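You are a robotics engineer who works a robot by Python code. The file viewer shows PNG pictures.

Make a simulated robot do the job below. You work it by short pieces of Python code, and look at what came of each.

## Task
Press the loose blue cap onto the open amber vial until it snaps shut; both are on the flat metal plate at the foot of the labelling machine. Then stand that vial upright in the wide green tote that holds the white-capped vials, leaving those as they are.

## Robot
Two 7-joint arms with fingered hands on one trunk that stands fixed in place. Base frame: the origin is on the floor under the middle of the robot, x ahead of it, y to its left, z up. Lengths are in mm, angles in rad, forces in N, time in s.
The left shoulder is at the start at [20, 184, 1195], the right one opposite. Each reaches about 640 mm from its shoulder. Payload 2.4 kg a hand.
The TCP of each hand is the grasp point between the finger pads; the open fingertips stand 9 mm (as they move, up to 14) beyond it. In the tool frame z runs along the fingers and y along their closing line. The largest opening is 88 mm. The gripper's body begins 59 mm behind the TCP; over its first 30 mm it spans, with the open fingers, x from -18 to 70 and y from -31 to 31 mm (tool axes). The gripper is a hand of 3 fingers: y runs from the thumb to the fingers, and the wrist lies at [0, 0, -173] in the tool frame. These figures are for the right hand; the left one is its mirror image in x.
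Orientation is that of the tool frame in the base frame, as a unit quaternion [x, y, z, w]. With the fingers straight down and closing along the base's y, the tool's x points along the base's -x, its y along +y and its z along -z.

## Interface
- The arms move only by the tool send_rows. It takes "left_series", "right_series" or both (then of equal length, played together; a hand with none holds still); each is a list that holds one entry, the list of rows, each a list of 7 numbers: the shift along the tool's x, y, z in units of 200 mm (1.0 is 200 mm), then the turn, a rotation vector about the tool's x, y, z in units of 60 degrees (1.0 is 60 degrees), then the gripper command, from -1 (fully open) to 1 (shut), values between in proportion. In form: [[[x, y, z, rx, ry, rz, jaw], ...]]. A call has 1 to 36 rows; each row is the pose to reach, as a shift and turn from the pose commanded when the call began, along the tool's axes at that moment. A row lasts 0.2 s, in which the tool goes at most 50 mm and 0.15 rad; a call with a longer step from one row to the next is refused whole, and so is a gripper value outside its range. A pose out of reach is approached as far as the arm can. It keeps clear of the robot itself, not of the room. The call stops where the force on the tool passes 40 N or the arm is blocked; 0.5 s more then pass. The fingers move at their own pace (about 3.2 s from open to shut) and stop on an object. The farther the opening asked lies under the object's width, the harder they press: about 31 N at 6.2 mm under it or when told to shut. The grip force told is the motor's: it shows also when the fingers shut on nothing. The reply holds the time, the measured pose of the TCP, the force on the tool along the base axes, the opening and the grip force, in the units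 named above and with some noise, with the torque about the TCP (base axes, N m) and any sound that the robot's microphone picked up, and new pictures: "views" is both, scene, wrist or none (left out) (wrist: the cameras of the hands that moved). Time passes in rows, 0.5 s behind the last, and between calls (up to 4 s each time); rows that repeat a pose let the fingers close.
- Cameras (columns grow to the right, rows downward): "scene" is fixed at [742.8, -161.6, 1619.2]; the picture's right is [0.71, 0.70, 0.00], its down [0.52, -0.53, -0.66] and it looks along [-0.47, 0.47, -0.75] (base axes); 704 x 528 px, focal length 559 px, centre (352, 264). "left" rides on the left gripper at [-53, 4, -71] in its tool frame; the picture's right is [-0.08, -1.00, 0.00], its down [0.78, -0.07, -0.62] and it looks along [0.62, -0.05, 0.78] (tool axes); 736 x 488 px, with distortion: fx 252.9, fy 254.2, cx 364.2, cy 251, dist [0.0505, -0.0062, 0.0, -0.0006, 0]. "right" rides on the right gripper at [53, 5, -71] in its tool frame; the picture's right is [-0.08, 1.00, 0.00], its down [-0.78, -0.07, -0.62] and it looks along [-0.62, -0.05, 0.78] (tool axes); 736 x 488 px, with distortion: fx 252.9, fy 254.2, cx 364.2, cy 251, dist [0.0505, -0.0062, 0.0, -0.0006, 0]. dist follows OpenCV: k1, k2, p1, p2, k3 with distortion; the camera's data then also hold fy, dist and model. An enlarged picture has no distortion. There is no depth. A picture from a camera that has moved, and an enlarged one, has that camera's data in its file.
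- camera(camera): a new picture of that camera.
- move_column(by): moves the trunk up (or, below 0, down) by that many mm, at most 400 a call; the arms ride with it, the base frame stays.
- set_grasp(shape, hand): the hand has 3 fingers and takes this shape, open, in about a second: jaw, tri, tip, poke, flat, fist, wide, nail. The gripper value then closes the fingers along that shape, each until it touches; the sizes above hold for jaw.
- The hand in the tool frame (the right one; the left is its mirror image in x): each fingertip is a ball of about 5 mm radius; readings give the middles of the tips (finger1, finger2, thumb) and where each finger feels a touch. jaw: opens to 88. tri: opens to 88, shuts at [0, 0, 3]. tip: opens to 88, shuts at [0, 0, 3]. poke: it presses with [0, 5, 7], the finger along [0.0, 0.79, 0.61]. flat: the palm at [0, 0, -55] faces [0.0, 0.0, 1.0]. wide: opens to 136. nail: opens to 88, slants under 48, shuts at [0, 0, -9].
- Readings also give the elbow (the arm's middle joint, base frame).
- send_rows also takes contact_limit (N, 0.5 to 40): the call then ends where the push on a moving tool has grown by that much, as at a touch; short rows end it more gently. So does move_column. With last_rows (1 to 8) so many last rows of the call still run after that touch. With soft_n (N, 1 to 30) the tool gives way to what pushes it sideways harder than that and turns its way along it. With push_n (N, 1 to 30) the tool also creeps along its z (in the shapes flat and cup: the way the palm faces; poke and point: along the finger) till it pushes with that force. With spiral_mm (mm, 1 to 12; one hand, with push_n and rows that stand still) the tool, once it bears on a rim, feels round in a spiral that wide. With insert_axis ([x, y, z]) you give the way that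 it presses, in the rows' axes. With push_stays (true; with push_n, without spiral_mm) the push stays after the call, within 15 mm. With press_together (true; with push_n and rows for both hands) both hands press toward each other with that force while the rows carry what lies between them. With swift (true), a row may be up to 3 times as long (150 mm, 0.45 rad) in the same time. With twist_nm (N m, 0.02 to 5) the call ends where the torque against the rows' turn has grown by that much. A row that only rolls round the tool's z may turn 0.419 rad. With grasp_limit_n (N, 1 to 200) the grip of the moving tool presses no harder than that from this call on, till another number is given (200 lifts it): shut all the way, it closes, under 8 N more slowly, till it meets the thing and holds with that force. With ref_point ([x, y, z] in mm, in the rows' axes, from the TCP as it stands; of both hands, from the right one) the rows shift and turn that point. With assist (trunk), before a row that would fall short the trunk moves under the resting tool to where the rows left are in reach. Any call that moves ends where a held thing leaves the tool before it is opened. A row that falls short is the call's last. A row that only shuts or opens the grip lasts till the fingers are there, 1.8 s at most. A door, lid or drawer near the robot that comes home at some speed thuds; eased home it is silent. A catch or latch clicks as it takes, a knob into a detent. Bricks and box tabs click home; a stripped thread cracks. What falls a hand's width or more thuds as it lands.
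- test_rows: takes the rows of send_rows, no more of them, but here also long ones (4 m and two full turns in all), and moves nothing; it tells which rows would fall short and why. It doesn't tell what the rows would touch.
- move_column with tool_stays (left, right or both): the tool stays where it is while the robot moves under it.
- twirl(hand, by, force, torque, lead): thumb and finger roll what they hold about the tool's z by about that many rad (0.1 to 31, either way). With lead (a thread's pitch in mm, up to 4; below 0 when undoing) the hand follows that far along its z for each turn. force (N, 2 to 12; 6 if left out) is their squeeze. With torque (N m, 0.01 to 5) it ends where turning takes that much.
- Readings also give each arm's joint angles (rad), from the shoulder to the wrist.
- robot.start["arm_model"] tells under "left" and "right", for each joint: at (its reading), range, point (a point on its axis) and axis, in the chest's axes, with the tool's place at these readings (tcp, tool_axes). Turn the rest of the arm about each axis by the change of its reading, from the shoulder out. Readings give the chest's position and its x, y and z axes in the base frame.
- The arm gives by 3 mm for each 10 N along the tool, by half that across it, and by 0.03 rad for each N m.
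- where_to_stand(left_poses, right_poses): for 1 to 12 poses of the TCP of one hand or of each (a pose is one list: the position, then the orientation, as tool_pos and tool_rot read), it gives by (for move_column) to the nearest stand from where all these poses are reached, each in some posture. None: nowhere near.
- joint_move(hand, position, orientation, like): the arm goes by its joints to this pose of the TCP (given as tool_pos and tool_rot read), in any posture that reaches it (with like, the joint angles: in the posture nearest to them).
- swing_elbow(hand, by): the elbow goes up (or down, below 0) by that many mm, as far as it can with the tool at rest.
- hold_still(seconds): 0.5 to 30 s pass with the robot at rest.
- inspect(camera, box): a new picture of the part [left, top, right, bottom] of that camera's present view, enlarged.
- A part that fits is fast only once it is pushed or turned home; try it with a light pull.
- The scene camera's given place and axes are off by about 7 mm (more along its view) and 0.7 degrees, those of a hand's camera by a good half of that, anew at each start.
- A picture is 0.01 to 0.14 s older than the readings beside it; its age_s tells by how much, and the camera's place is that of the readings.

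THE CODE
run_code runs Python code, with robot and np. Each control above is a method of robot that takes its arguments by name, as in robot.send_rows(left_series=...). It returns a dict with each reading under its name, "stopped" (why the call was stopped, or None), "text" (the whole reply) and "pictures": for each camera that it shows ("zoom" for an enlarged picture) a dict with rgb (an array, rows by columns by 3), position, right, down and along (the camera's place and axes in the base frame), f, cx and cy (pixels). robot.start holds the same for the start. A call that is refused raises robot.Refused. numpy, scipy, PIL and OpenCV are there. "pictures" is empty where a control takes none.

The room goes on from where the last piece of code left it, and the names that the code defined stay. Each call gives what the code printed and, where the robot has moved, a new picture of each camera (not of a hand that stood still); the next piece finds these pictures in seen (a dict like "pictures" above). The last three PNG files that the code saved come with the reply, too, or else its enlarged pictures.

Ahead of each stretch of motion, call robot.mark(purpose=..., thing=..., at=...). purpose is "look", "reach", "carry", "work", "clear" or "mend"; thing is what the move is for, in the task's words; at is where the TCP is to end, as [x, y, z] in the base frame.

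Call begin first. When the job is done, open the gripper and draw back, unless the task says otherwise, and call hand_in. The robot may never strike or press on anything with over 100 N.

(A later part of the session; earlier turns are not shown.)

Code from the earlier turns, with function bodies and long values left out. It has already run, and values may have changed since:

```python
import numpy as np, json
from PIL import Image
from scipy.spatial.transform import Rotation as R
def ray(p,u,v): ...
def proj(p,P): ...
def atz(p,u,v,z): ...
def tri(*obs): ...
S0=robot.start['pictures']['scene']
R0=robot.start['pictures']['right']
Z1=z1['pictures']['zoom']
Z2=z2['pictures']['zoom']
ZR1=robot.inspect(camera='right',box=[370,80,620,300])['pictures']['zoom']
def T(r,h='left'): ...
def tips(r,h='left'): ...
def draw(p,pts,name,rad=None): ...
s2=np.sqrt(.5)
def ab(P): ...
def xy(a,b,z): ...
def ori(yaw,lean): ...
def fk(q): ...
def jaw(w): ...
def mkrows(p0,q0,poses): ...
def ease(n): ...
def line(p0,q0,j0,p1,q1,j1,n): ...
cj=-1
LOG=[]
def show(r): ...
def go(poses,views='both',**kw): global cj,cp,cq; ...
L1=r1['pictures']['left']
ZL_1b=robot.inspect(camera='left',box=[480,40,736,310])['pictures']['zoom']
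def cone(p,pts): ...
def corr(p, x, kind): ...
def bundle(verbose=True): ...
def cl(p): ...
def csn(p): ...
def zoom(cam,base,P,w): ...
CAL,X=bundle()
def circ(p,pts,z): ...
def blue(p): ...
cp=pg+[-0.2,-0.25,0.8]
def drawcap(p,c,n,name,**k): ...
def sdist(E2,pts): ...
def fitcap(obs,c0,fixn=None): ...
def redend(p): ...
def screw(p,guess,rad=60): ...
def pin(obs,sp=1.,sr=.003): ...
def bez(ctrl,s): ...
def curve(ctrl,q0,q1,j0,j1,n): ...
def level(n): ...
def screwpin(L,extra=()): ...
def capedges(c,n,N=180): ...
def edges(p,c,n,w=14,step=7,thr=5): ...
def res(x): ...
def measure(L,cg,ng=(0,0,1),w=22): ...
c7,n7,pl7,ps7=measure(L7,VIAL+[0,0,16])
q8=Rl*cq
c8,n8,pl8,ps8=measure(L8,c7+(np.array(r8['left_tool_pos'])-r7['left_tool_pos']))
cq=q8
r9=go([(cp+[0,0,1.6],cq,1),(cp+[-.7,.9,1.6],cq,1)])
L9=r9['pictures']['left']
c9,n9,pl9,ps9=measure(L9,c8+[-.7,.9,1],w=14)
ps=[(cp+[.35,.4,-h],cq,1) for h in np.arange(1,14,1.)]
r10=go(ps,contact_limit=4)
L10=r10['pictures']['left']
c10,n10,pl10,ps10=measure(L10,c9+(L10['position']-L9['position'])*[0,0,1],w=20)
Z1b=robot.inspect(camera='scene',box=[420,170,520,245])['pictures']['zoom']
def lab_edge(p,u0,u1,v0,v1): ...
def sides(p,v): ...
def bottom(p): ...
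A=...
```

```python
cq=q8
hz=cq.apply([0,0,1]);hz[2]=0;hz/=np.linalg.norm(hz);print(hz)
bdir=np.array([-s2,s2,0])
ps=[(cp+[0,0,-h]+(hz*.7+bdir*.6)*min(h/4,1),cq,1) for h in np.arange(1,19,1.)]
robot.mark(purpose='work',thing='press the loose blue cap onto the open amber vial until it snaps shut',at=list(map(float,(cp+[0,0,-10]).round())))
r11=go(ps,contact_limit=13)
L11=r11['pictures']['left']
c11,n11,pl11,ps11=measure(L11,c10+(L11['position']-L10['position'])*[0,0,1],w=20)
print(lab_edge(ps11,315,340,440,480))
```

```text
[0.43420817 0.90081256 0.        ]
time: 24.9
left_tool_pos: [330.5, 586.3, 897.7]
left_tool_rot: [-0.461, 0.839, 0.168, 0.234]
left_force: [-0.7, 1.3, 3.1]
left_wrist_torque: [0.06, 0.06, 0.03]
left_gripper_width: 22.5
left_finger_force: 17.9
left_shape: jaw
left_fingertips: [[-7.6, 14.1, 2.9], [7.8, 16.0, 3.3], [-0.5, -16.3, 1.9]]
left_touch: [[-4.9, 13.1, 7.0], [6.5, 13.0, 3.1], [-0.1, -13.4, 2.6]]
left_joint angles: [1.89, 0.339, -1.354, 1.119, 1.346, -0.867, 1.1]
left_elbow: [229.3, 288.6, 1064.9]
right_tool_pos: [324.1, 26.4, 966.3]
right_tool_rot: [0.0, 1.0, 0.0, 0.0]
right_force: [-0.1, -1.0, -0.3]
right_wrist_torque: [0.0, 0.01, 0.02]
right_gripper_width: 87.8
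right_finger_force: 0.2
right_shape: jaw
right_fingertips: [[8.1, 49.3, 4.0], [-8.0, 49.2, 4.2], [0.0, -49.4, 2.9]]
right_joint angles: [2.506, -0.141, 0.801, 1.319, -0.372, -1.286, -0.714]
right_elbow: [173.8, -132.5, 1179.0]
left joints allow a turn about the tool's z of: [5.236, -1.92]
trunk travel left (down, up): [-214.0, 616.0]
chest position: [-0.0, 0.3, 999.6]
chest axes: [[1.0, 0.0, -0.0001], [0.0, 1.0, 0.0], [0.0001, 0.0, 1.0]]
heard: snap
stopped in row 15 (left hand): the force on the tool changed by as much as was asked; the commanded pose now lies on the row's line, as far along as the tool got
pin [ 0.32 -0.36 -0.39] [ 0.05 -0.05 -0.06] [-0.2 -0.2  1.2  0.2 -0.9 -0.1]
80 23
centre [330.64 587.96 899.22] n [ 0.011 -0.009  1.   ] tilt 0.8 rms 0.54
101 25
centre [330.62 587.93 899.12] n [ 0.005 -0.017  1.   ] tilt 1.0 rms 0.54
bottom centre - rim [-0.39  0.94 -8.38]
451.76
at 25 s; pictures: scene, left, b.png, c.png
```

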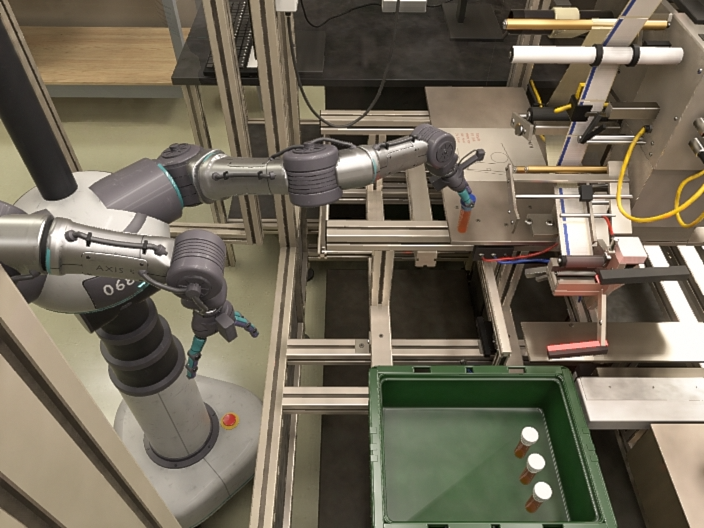

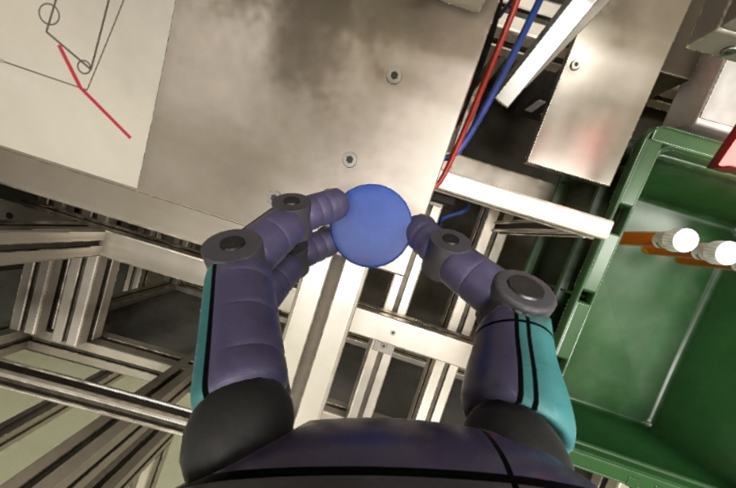

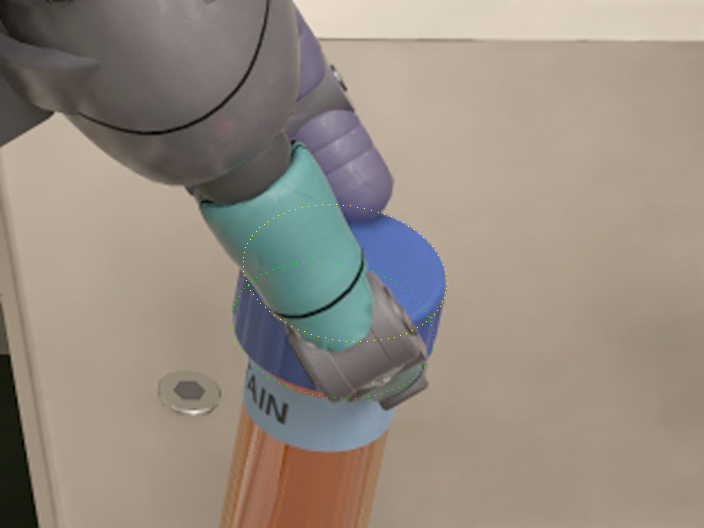

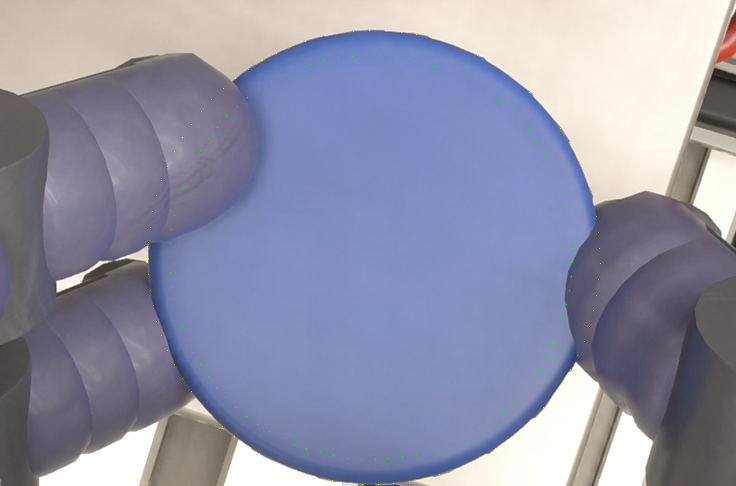

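```python
cq=q8
p12=cp+[0,0,30]
robot.mark(purpose='carry',thing='capped amber vial (light pull on the cap as it lifts)',at=list(map(float,p12.round())))
r12=go(line(cp,cq,1,p12,cq,1,6))
L12=r12['pictures']['left']
ZS_12=robot.inspect(camera='scene',box=[420,160,520,235])['pictures']['zoom']
ZR_12=robot.inspect(camera='right',box=[385,110,685,340])['pictures']['zoom']
ZL_12=robot.inspect(camera='left',box=[430,110,736,400])['pictures']['zoom']
def cr(p): return corr(p,CAL['r'],'r')
for n,o in [('far +b corner',[(csn(Z2),492,206),(cr(ZR1),486,259)]),('far -b corner',[(cl(ZL_1b),510,148),(cr(ZR1),322,374)]),('w1 base',[(csn(Z2),433,326),(cl(ZL_1b),377,174)]),('w3 base',[(csn(Z2),462,473),(cr(ZR1),327,329)]),('rail end',[(csn(Z2),396,54),(cl(ZL_1b),338,152)])]:
    P,e=tri(*o);print(n,P,ab(P),e)
print('near -b corner',ab(atz(cl(ZL_1b),410,396,577)))
```

```text
time: 26.5
left_tool_pos: [331.3, 585.9, 926.2]
left_tool_rot: [-0.462, 0.841, 0.162, 0.229]
left_force: [-0.2, -0.9, 0.5]
left_wrist_torque: [0.0, 0.01, -0.01]
left_gripper_width: 22.3
left_finger_force: 18.1
left_shape: jaw
left_fingertips: [[-7.6, 14.1, 2.9], [7.8, 16.0, 3.3], [-0.5, -16.3, 1.9]]
left_touch: [[-4.8, 12.3, 6.6], [6.5, 13.2, 2.4], [0.3, -12.8, 2.1]]
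left_joint angles: [1.948, 0.349, -1.408, 1.063, 1.281, -0.948, 1.154]
left_elbow: [223.9, 288.1, 1077.0]
right_tool_pos: [324.2, 26.6, 966.2]
right_tool_rot: [0.0, 1.0, 0.0, 0.0]
right_force: [0.5, 0.2, 0.7]
right_wrist_torque: [0.02, -0.03, -0.01]
right_gripper_width: 87.8
right_finger_force: 0.1
right_shape: jaw
right_fingertips: [[8.1, 49.3, 4.0], [-8.0, 49.2, 4.2], [0.0, -49.4, 2.9]]
right_joint angles: [2.506, -0.141, 0.801, 1.319, -0.372, -1.286, -0.714]
right_elbow: [175.7, -129.0, 1177.1]
left joints allow a turn about the tool's z of: [5.061, -1.745]
trunk travel left (down, up): [-214.0, 616.0]
chest position: [0.1, 0.4, 999.7]
chest axes: [[1.0, 0.0, -0.0002], [0.0, 1.0, -0.0001], [0.0002, 0.0001, 1.0]]
far +b corner [641.  510.2 576.2] [814.  -92.5 576.2] [0.6, 0.6]
far -b corner [808.9 335.7 578.6] [ 809.4 -334.6  578.6] [0.2, 0.2]
w1 base [661.2 399.2 574.8] [ 749.8 -185.3  574.8] [0.9, 0.9]
w3 base [732.  329.2 575.3] [ 750.4 -284.8  575.3] [1.2, 1.2]
rail end [544.2 473.7 715.8] [719.8 -49.9 715.8] [0.9, 0.9]
near -b corner [ 486.5 -339.3  577. ]
at 26 s; pictures: scene, left, 139_zoom.png, 140_zoom.png, 141_zoom.png
```

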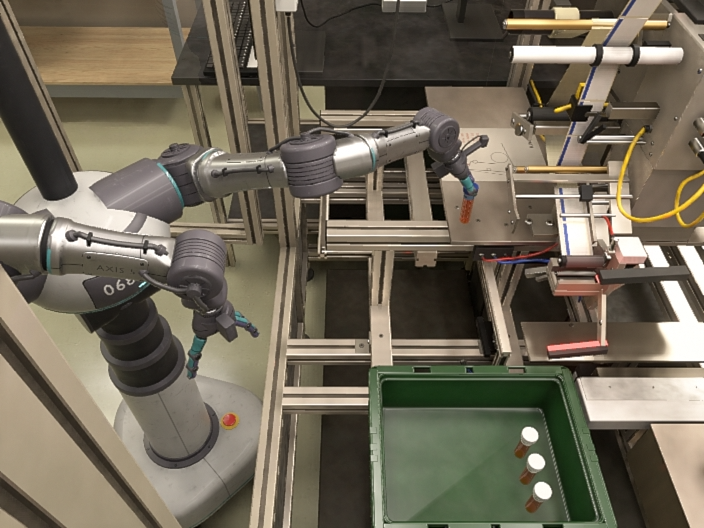

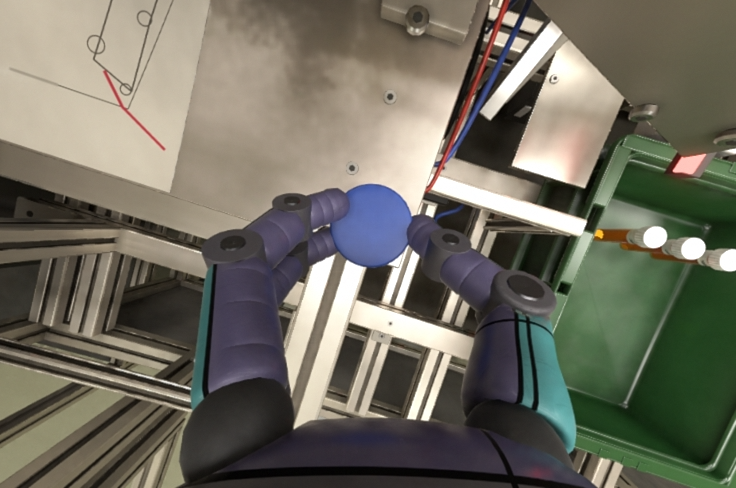

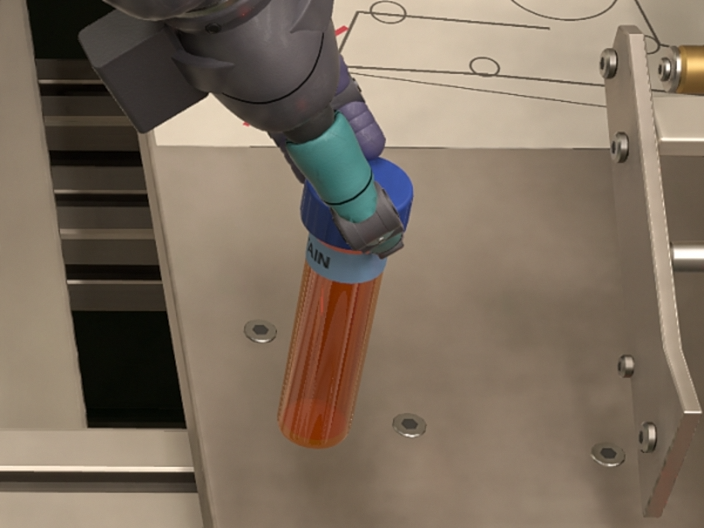

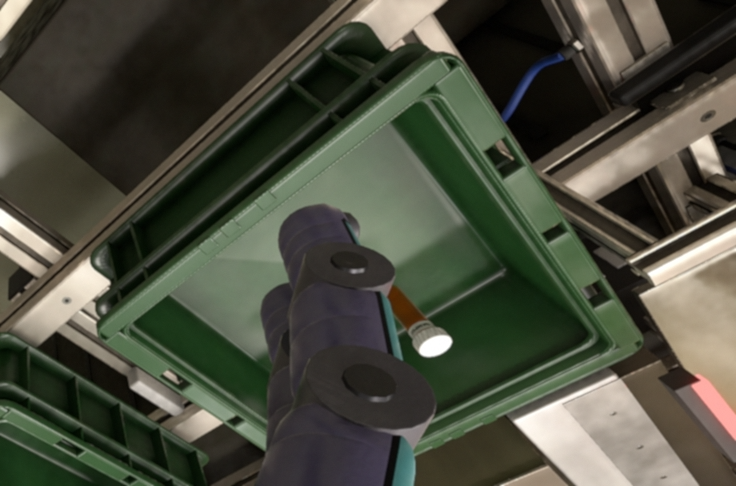

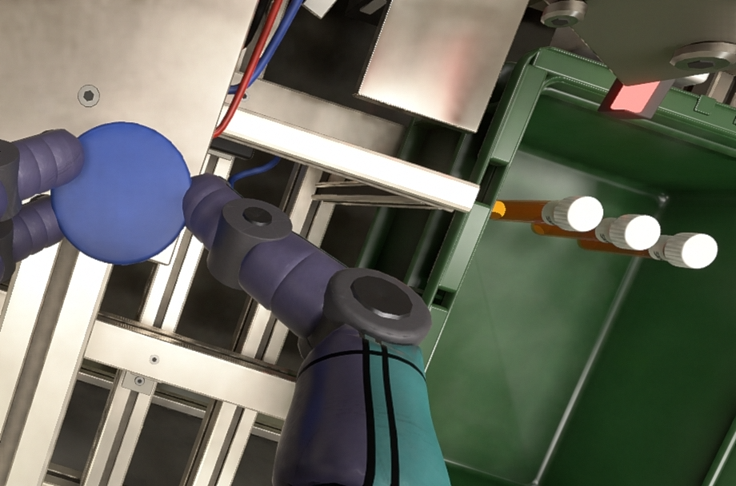

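```python
for o in ([(csn(Z1),626,296),(cl(L1),494,50),(cl(L12),645,113)],[(csn(Z1),648,366),(cl(L1),524,57),(cl(L12),728,140)]):
    P,e=tri(*o);print('bracket',ab(P),e)
q13=R.from_euler('z',-50,degrees=True)*cq
p13=xy(565,-175,840)
ps=curve([cp,xy(595,120,935),xy(565,-170,925),p13],cq,q13,1,1,20)
t=robot.test_rows(left_series=[mkrows(cp,cq,ps+[(p13+[0,0,-40],q13,1)])])['text'];print(t)
print(np.array([ab(p[0]) for p in ps])[::2])
if t.startswith('every row') and ab(P)[0]>700:
    robot.mark(purpose='carry',thing='capped amber vial to the wide green tote',at=[523,276,658])
    r13=go(ps)
    L13=r13['pictures']['left'];S13=r13['pictures']['scene']
    ZS_13=zoom('scene',S13,p13+[0,0,-40],110)
    Rn=robot.camera(camera='right')['pictures']['right'];c=proj(cr(Rn),p13+[0,0,-40])[0];print(c)
    ZR_13=robot.inspect(camera='right',box=[int(c[0]-70),int(c[1]-46),int(c[0]+70),int(c[1]+46)])['pictures']['zoom']
```

```text
bracket [708.1 111.9 927.7] [0.7, 0.9, 0.4]
bracket [708.   85.2 927.9] [0.2, 0.9, 0.8]
every row is in reach
left fingertips at the last pose, as now bent (base frame): [[530.0, 291.0, 802.0], [516.0, 291.0, 793.0], [527.0, 260.0, 796.0]]
[[ 647.1  179.5  927.9]
 [ 638.8  167.4  928.8]
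 [ 625.   137.5  929.6]
 [ 608.9   86.4  928.5]
 [ 593.5   18.4  923.2]
 [ 580.8  -53.5  912.2]
 [ 572.  -114.4  895.3]
 [ 567.2 -153.7  874.6]
 [ 565.3 -171.   854.7]
 [ 565.  -174.8  841.8]]
time: 30.8
left_tool_pos: [524.4, 275.4, 839.2]
left_tool_rot: [-0.066, 0.957, 0.051, 0.278]
left_force: [-0.1, -0.4, -0.4]
left_wrist_torque: [-0.01, 0.0, -0.02]
left_gripper_width: 22.3
left_finger_force: 18.0
left_shape: jaw
left_fingertips: [[-7.6, 14.1, 2.9], [7.8, 16.0, 3.3], [-0.5, -16.3, 1.9]]
left_touch: [[-5.0, 13.5, 6.7], [5.7, 12.7, 3.3], [0.0, -12.7, 1.6]]
left_joint angles: [1.805, -0.295, -1.018, 1.108, 1.471, -0.757, 0.841]
left_elbow: [253.5, 133.7, 1041.2]
right_tool_pos: [324.3, 26.5, 966.1]
right_tool_rot: [0.0, 1.0, 0.0, 0.0]
right_force: [0.4, 0.2, 0.5]
right_wrist_torque: [-0.01, -0.04, 0.02]
right_gripper_width: 87.8
right_finger_force: 0.0
right_shape: jaw
right_fingertips: [[8.1, 49.3, 4.0], [-8.0, 49.2, 4.2], [0.0, -49.4, 2.9]]
right_joint angles: [2.506, -0.141, 0.803, 1.318, -0.372, -1.288, -0.716]
right_elbow: [171.7, -132.5, 1177.1]
left joints allow a turn about the tool's z of: [3.84, -2.094]
trunk travel left (down, up): [-214.0, 616.0]
chest position: [0.3, 0.3, 1000.5]
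chest axes: [[1.0, 0.0, -0.0003], [0.0, 1.0, -0.0001], [0.0003, 0.0001, 1.0]]
[570.11096398 279.29019344]
at 31 s; pictures: scene, left, 145_zoom.png, 147_zoom.png
```

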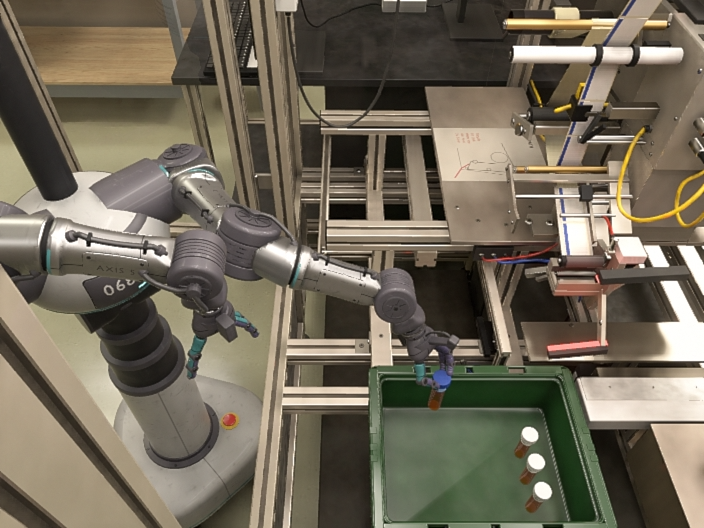

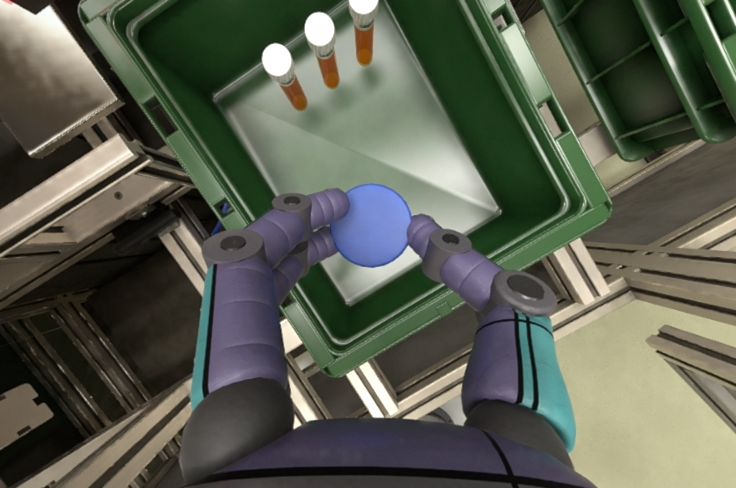

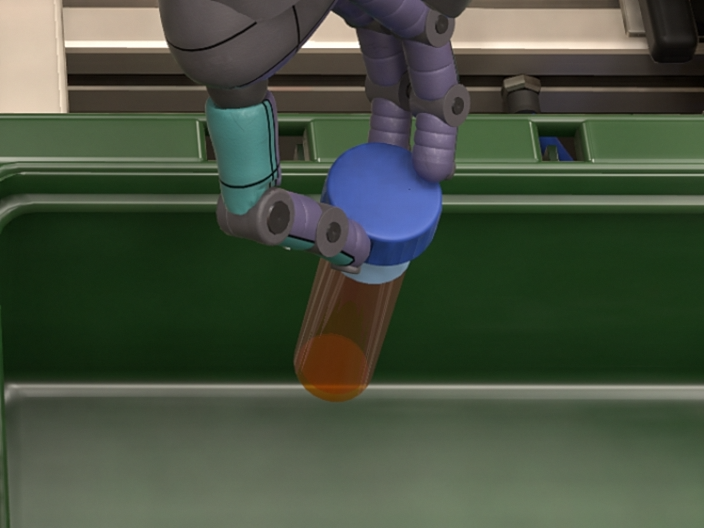

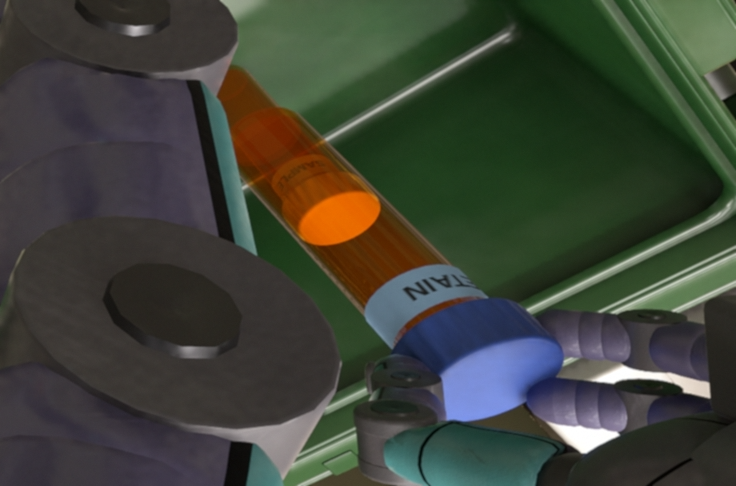

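```python
def plane(p,a,b):
    o,d1=ray(p,*a);_,d2=ray(p,*b);n=np.cross(d1,d2);return o,n/np.linalg.norm(n)
_,na=plane(csn(ZS_13),(385,191),(332,368))
_,nb1=plane(cr(ZR_13),(245,188),(364,315));_,nb2=plane(cr(ZR_13),(328,140),(447,264))
ax=np.cross(na,nb1+nb2);ax/=np.linalg.norm(ax)*np.sign(ax[2]);print('axis',ax.round(3))
top,e=tri((csn(ZS_13),385,191),(cl(L13),371,225.5));print(top,e,atz(csn(ZS_13),332,368,top[2]-84.7))
o,n=plane(cr(R0),(312,165),(425,0))
for uv in ((288,290),(262,520)):
    o2,d=ray(csn(S0),*uv);print('front rail',ab(o2+d*((o-o2)@n)/(d@n)))
for uv in ((216,98),(499,212),(349,304)): print('floor corner',ab(atz(cl(L13),*uv,577)))
print('w1 base',tri((csn(Z2),433,326),(cl(L13),300,102)))
print(robot.where_to_stand(left_poses=[[523.,276.,z]+list(q13.as_quat()) for z in (655.,800.)])['text'])
```

```text
axis [-0.     0.049  0.999]
[525.1 278.  836.3] [0.4, 0.4] [524.90871056 273.44799983 751.6       ]
front rail [265.2 288.9 484.1]
front rail [ 265.1 -296.6  539.8]
floor corner [809.4 -94.2 577. ]
floor corner [ 490.1 -332.6  577. ]
floor corner [489.5 -92.8 577. ]
w1 base (array([661.6, 402.1, 571.4]), [0.3, 0.3])
by: -100.0
at 31 s; pictures: scene
```

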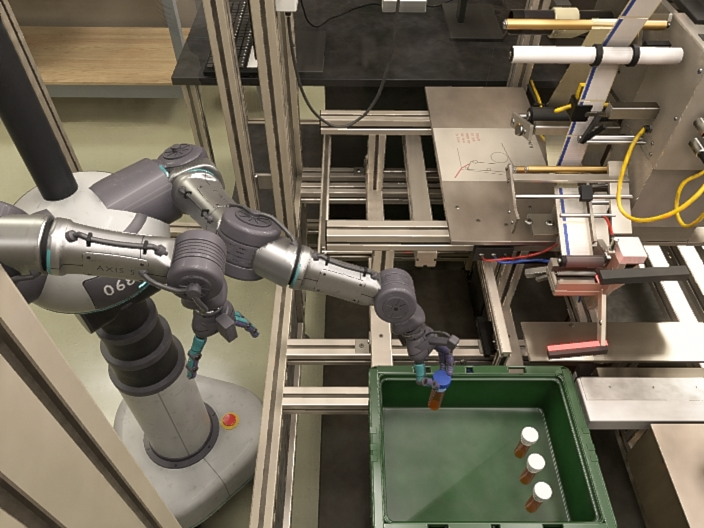

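```python
robot.mark(purpose='carry',thing='capped amber vial into the wide green tote',at=[537,279,659])
r14=robot.move_column(by=-150);LOG.append(r14);show(r14)
cp=cp+[0,0,-150]
L14=robot.camera(camera='left')['pictures']['left']
ZS_14=zoom('scene',S13,cp+[0,0,-35],100)
Rn=robot.camera(camera='right')['pictures']['right'];c=proj(cr(Rn),cp+[0,0,-40])[0];print(c)
ZR_14=robot.inspect(camera='right',box=[int(c[0]-70),int(c[1]-46),int(c[0]+70),int(c[1]+46)])['pictures']['zoom']
```

```text
{'stopped': None, 'time': 33.2, 'left_tool_pos': [524.2, 275.3, 689.1], 'left_tool_rot': [-0.067, 0.957, 0.052, 0.277], 'left_force': [-0.1, 0.4, -0.5], 'left_wrist_torque': [0.02, 0.01, -0.01], 'left_gripper_width': 22.3, 'left_finger_force': 17.9, 'left_fingertips': [[-7.6, 14.1, 2.9], [7.8, 16.0, 3.3], [-0.5, -16.3, 1.9]], 'left_joint angles': [1.791, -0.305, -1.049, 1.112, 1.503, -0.773, 0.838], 'left_elbow': [253.3, 133.8, 889.6], 'chest position': [0.7, -0.2, 851.3]}
[570.95701797 279.19434223]
at 33 s; pictures: scene, right, left, 153_zoom.png, 155_zoom.png
```

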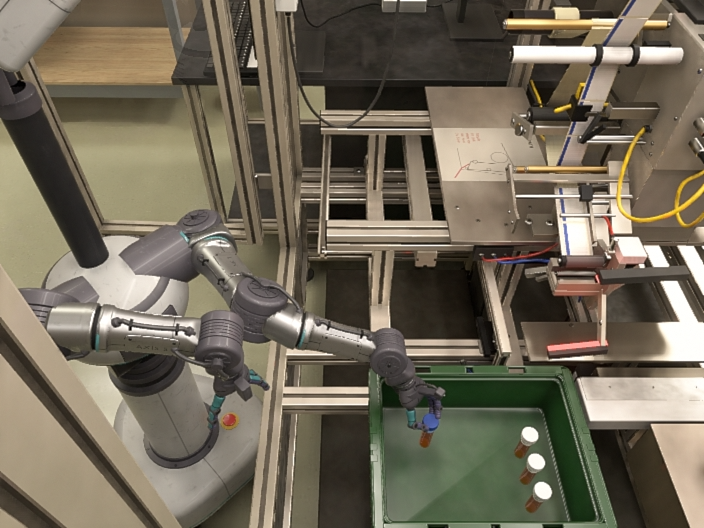

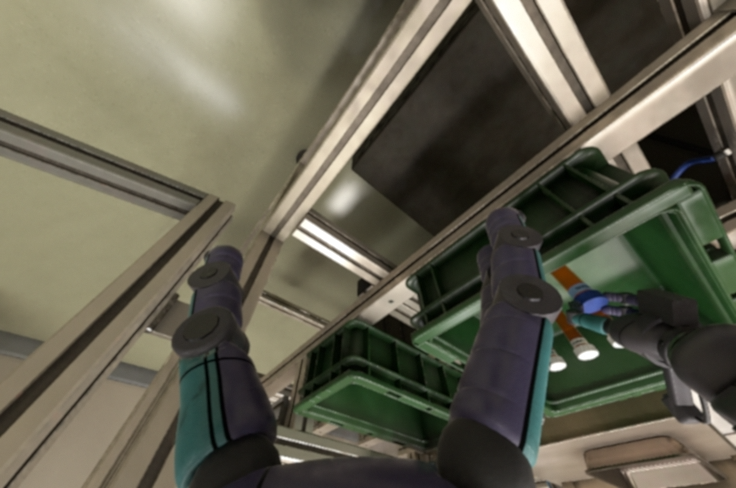

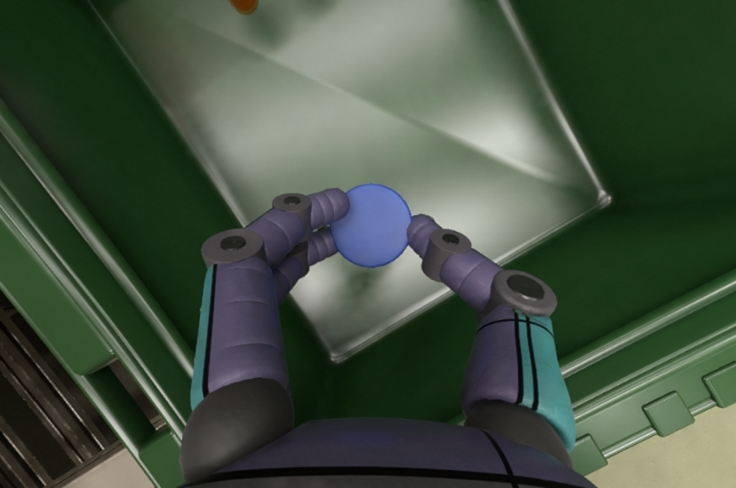

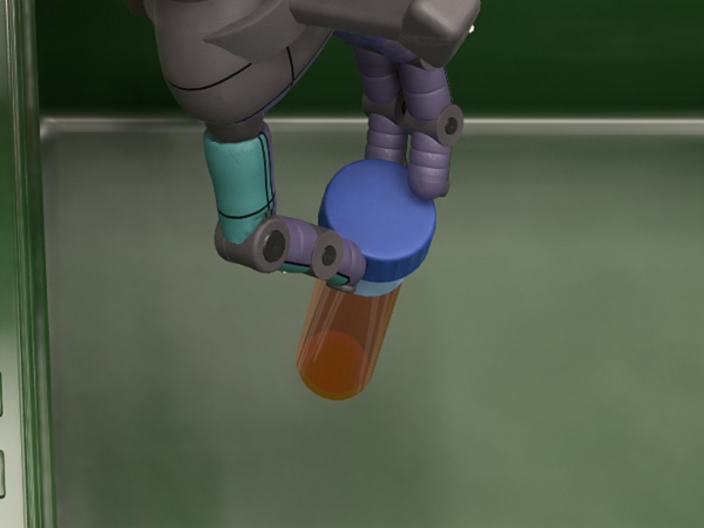

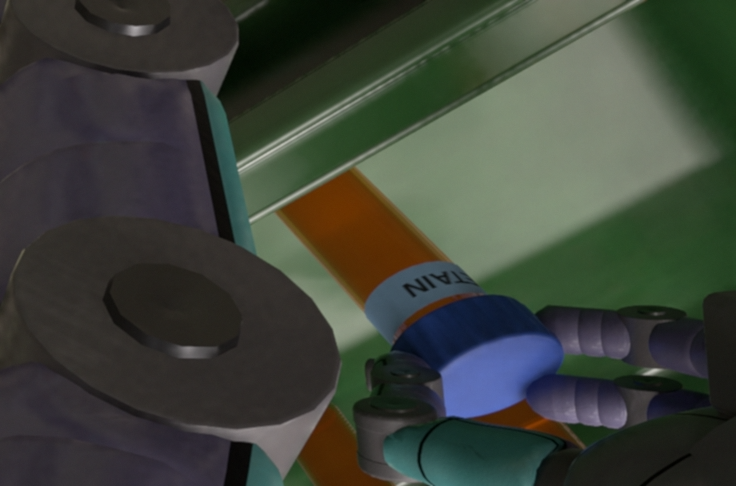

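```python
_,na=plane(csn(ZS_14),(379,210),(333,366))
_,nb1=plane(cr(ZR_14),(277,212),(364,311));_,nb2=plane(cr(ZR_14),(356,166),(449,262))
ax2=np.cross(na,nb1+nb2);ax2/=np.linalg.norm(ax2)*np.sign(ax2[2]);print('axis',ax2.round(3))
top,e=tri((csn(ZS_14),379,210),(cl(L14),371,225.5));bot=atz(csn(ZS_14),333,366,top[2]-84.7);print(top,e,bot,(top-bot)/84.7)
axm=(ax+ax2)/2;axm/=np.linalg.norm(axm);assert np.linalg.norm(ax-ax2)<.03
q15=level(axm)*cq
p15=xy(578,-184,666)
ps=curve([cp,p15+[0,0,12],p15],cq,q15,1,1,7)+[(p15-[0,0,h],q15,1) for h in np.arange(1.2,15,1.2)]
robot.mark(purpose='carry',thing='stand the capped amber vial upright in the wide green tote',at=[539,279,659])
r15=go(ps,contact_limit=2.5)
L15=r15['pictures']['left']
ZS_15=zoom('scene',S13,cp+[0,0,-35],80)
Rn=robot.camera(camera='right')['pictures']['right'];c=proj(cr(Rn),cp+[0,0,-30])[0]
ZR_15=robot.inspect(camera='right',box=[int(c[0]-60),int(c[1]-40),int(c[0]+60),int(c[1]+40)])['pictures']['zoom']
```

```text
axis [0.003 0.032 0.999]
[525.6 277.1 689.6] [0.7, 0.7] [525.30070434 272.90599908 604.9       ] [0.0035336  0.04951595 1.        ]
time: 37.3
left_tool_pos: [538.4, 278.1, 656.4]
left_tool_rot: [-0.06, 0.956, 0.072, 0.28]
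left_force: [-0.2, 0.3, 0.6]
left_wrist_torque: [0.0, -0.02, -0.02]
left_gripper_width: 21.8
left_finger_force: 18.2
left_shape: jaw
left_fingertips: [[-7.6, 14.1, 2.9], [7.8, 16.0, 3.3], [-0.5, -16.3, 1.9]]
left_touch: [[-4.6, 12.8, 8.6], [6.5, 12.9, 3.6], [-0.4, -13.3, 1.9]]
left_joint angles: [1.66, -0.241, -1.073, 0.915, 1.44, -0.7, 0.962]
left_elbow: [256.9, 148.5, 858.4]
right_tool_pos: [325.5, 26.7, 817.2]
right_tool_rot: [0.0, 1.0, 0.0, 0.0]
right_force: [-0.9, -0.1, 0.5]
right_wrist_torque: [0.03, -0.04, 0.03]
right_gripper_width: 87.8
right_finger_force: 0.1
right_shape: jaw
right_fingertips: [[8.1, 49.3, 4.0], [-8.0, 49.2, 4.2], [0.0, -49.4, 2.9]]
right_joint angles: [2.505, -0.143, 0.799, 1.318, -0.37, -1.285, -0.716]
right_elbow: [170.7, -132.3, 1026.2]
left joints allow a turn about the tool's z of: [4.014, -1.92]
trunk travel left (down, up): [-64.0, 766.0]
chest position: [0.6, -0.3, 851.3]
chest axes: [[1.0, 0.0, -0.0002], [0.0, 1.0, 0.0], [0.0002, 0.0, 1.0]]
stopped in row 17 (left hand): the force on the tool changed by as much as was asked; the commanded pose now lies on the row's line, as far along as the tool got
at 37 s; pictures: scene, left, 158_zoom.png, 160_zoom.png
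```

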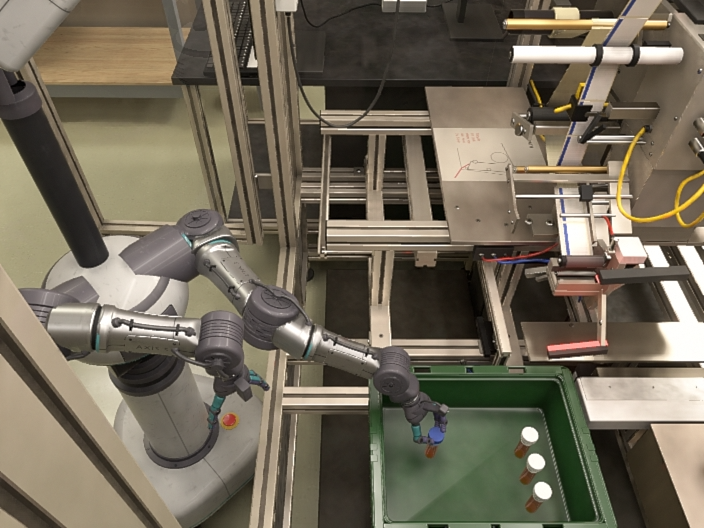

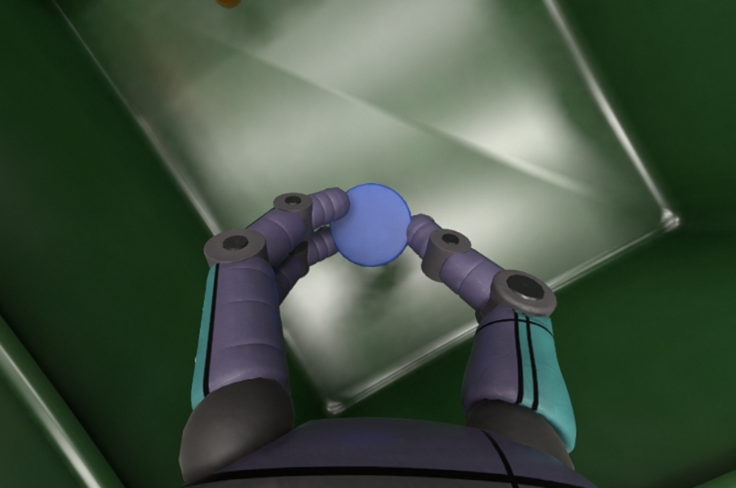

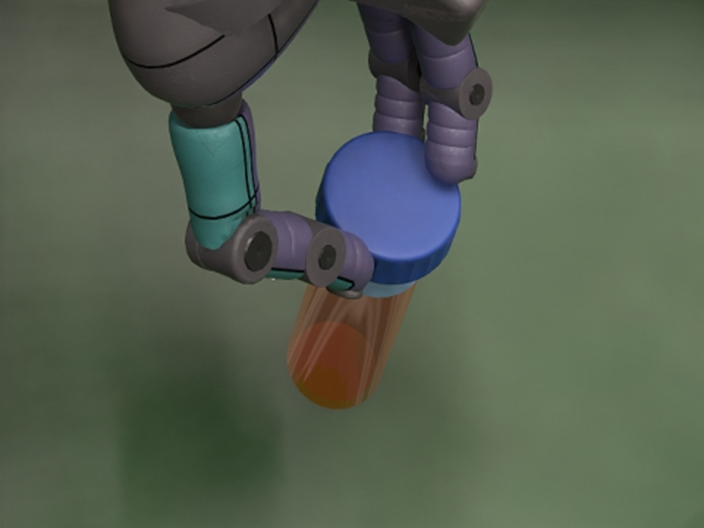

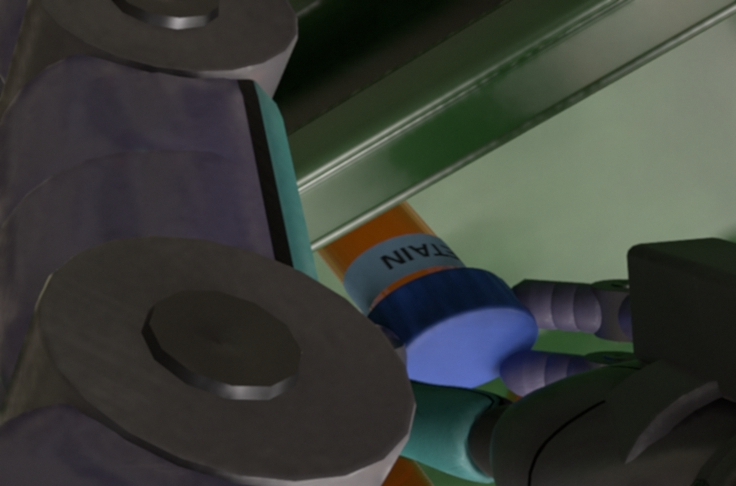

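```python
top,e=tri((csn(ZS_15),390,196),(cl(L15),370.5,224.5));bot=atz(csn(ZS_15),335,365,top[2]-84.7);tl=(top-bot)/84.7;print(top,e,bot,tl)
if np.hypot(*tl[:2])<.06:
    cq=q15
    robot.mark(purpose='clear',thing='capped amber vial in the wide green tote',at=list(map(float,(cp+[0,0,1]).round())))
    r16=go([(cp+[0,0,dz],cq,jaw(w)) for dz,w in ((0,20),(0,23),(.4,26),(.8,29),(1,33),(1,38),(1,43),(1,48),(1,52))])
    ZS_16=zoom('scene',S13,cp+[0,0,-35],80)
```

```text
[540.9 279.3 656.2] [0.0, 0.0] [539.58035407 278.73775228 571.5       ] [0.01558024 0.00663811 1.        ]
time: 40.4
left_tool_pos: [540.7, 278.7, 656.3]
left_tool_rot: [-0.06, 0.956, 0.071, 0.28]
left_force: [0.3, -0.2, 0.8]
left_mean force: [0.25, -0.16, -0.01]
left_wrist_torque: [0.0, -0.01, 0.03]
left_gripper_width: 52.5
left_finger_force: 0.0
left_shape: jaw
left_fingertips: [[-8.0, 31.0, 3.8], [7.8, 29.9, 4.2], [1.3, -31.5, 3.8]]
left_joint angles: [1.658, -0.236, -1.075, 0.908, 1.436, -0.703, 0.967]
left_elbow: [257.0, 153.0, 860.3]
right_tool_pos: [325.6, 26.7, 817.2]
right_tool_rot: [0.0, 1.0, 0.0, 0.0]
right_force: [-0.4, 0.0, -0.2]
right_mean force: [-0.02, -0.1, -0.17]
right_wrist_torque: [-0.04, 0.02, 0.03]
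right_gripper_width: 87.8
right_finger_force: 0.0
right_shape: jaw
right_fingertips: [[8.1, 49.3, 4.0], [-8.0, 49.2, 4.2], [0.0, -49.4, 2.9]]
right_joint angles: [2.505, -0.143, 0.799, 1.318, -0.37, -1.285, -0.716]
right_elbow: [170.7, -132.3, 1026.2]
left joints allow a turn about the tool's z of: [4.014, -1.92]
trunk travel left (down, up): [-64.0, 766.0]
chest position: [0.7, -0.2, 851.3]
chest axes: [[1.0, 0.0, -0.0003], [0.0, 1.0, -0.0001], [0.0003, 0.0001, 1.0]]
at 40 s; pictures: scene, left, 163_zoom.png
```

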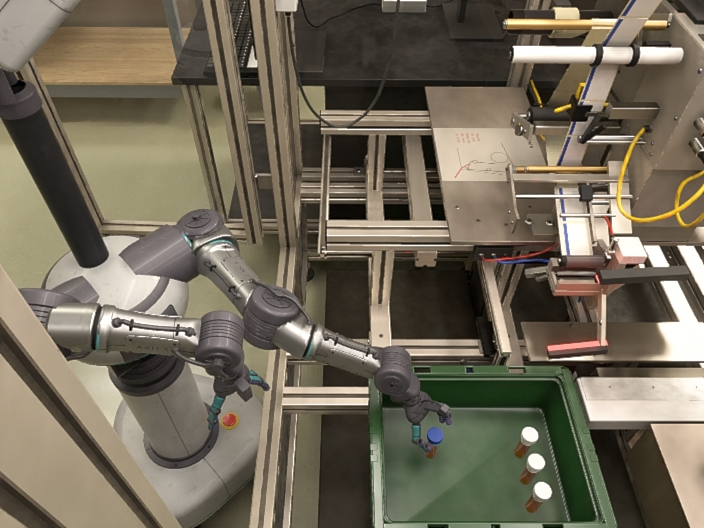

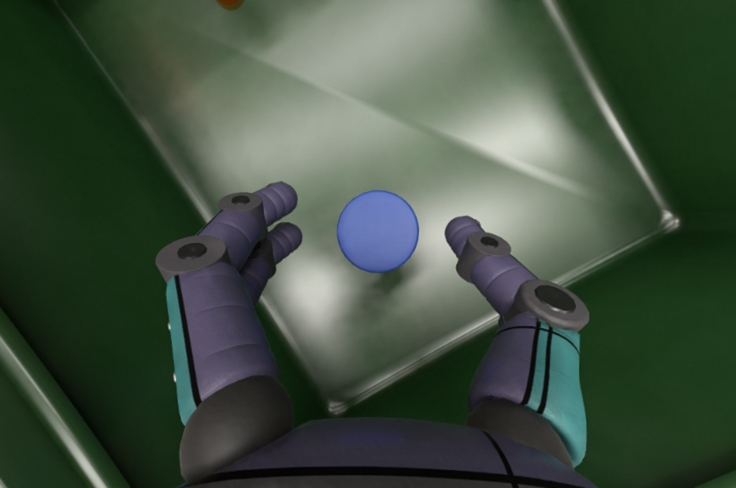

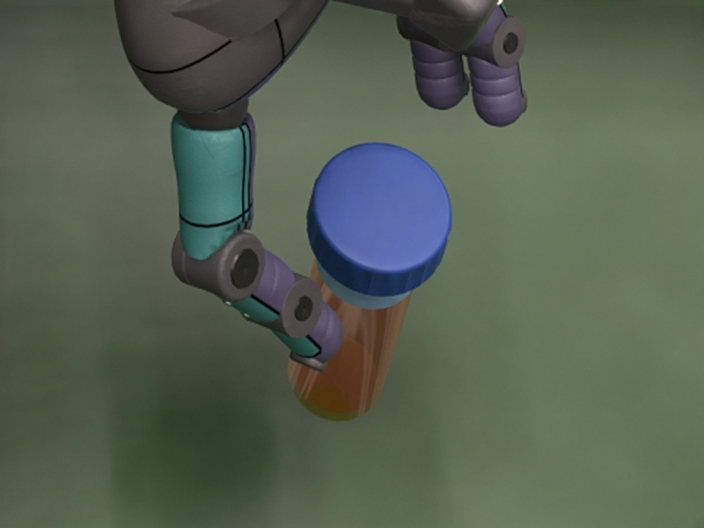

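```python
p17=cp+[-65,-5,175]
ps=curve([cp,cp+[-8,-2,85],p17],cq,cq,cj,-1,10)
t=robot.test_rows(left_series=[mkrows(cp,cq,ps)])['text'];print(t)
if t.startswith('every row'):
    robot.mark(purpose='clear',thing='capped amber vial in the wide green tote',at=list(map(float,p17.round())))
    r17=go(ps)
    L17=r17['pictures']['left']
    Z2b=robot.inspect(camera='scene',box=[360,340,620,528])['pictures']['zoom']
    ZL_17=zoom('left',L17,np.array([539.5,278.7,615]),110)
    Rn=robot.camera(camera='right')['pictures']['right'];c=proj(cr(Rn),[539.5,278.7,635])[0]
    ZR_17=robot.inspect(camera='right',box=[int(c[0]-60),int(c[1]-40),int(c[0]+60),int(c[1]+40)])['pictures']['zoom']
```

```text
every row is in reach
left fingertips at the last pose, as now bent (base frame): [[478.0, 305.0, 836.0], [465.0, 303.0, 827.0], [480.0, 242.0, 826.0]]
time: 42.9
left_tool_pos: [474.8, 273.2, 830.8]
left_tool_rot: [-0.06, 0.956, 0.071, 0.28]
left_force: [0.4, -0.4, 1.1]
left_wrist_torque: [-0.01, -0.01, -0.02]
left_gripper_width: 87.5
left_finger_force: 0.0
left_shape: jaw
left_fingertips: [[-7.9, 49.5, 3.3], [8.3, 49.5, 3.8], [-0.6, -50.0, 2.4]]
left_joint angles: [2.361, -0.328, -0.777, 1.388, 0.998, -0.813, 0.916]
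left_elbow: [196.9, 120.7, 1001.8]
right_tool_pos: [325.6, 26.7, 817.1]
right_tool_rot: [0.0, 1.0, 0.0, 0.0]
right_force: [-0.4, 0.7, -0.5]
right_wrist_torque: [-0.03, 0.04, -0.01]
right_gripper_width: 87.8
right_finger_force: 0.2
right_shape: jaw
right_fingertips: [[8.1, 49.3, 4.0], [-8.0, 49.2, 4.2], [0.0, -49.4, 2.9]]
right_joint angles: [2.505, -0.143, 0.799, 1.319, -0.37, -1.285, -0.716]
right_elbow: [173.9, -132.6, 1026.1]
left joints allow a turn about the tool's z of: [5.061, -2.094]
trunk travel left (down, up): [-64.0, 766.0]
chest position: [0.7, -0.3, 851.5]
chest axes: [[1.0, 0.0, -0.0003], [0.0, 1.0, -0.0001], [0.0003, 0.0001, 1.0]]
at 43 s; pictures: scene, left, 167_zoom.png, 168_zoom.png, 170_zoom.png
```

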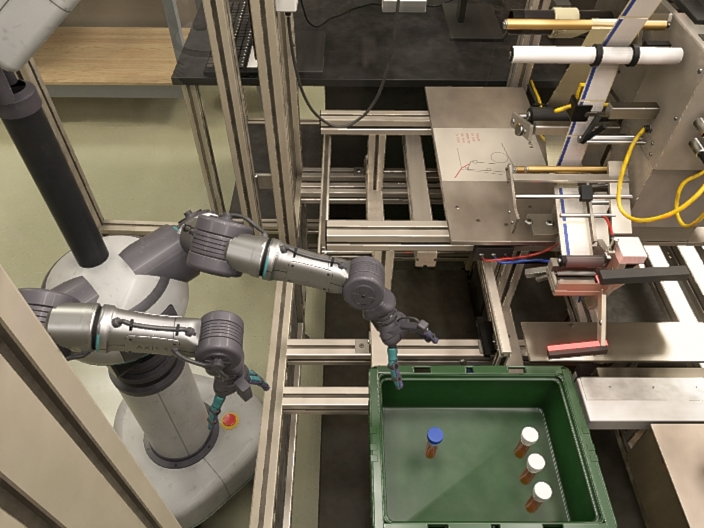

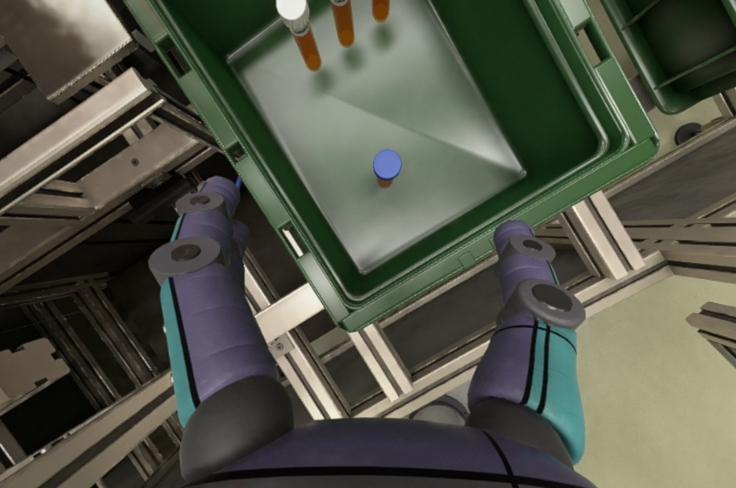

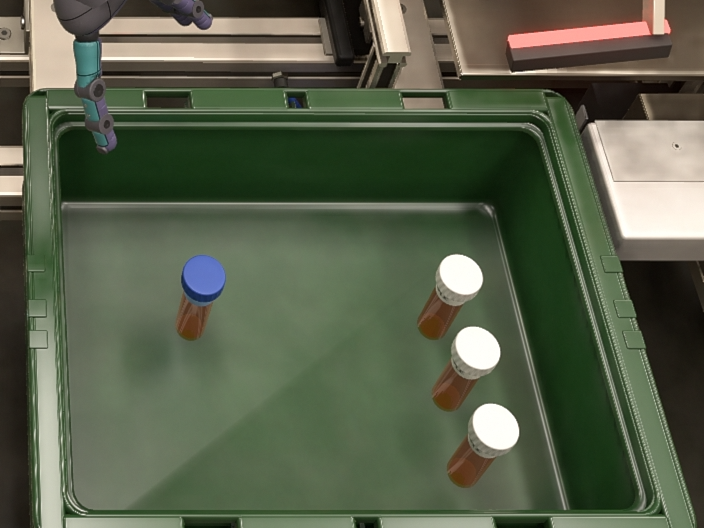

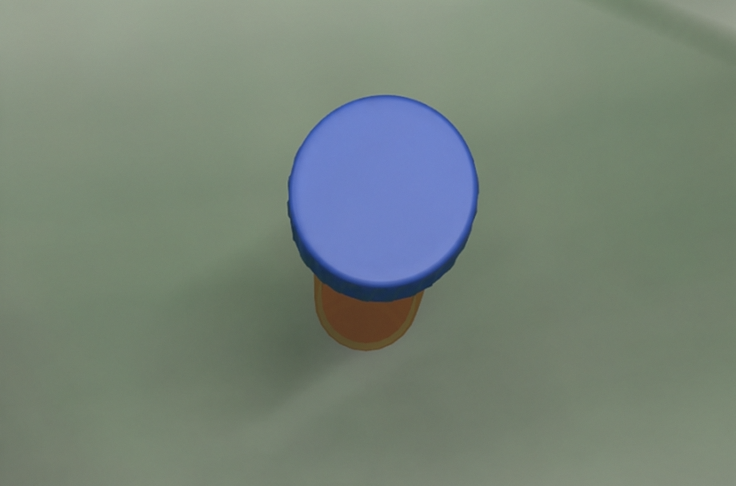

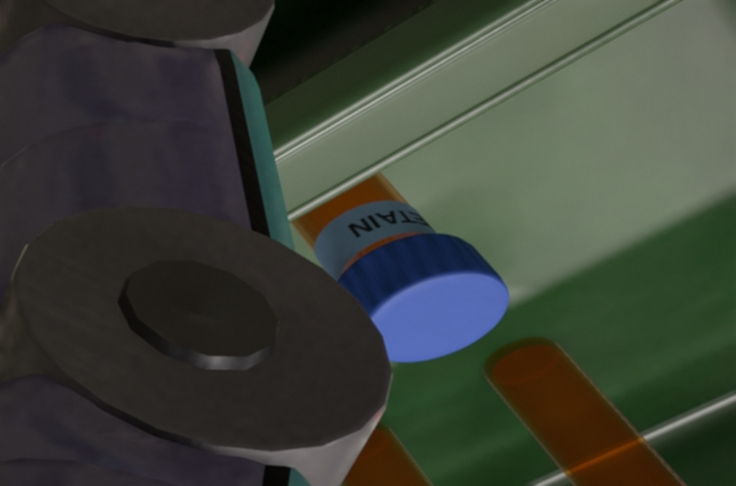

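Request:
hand_in()

```text
Handed in.
```

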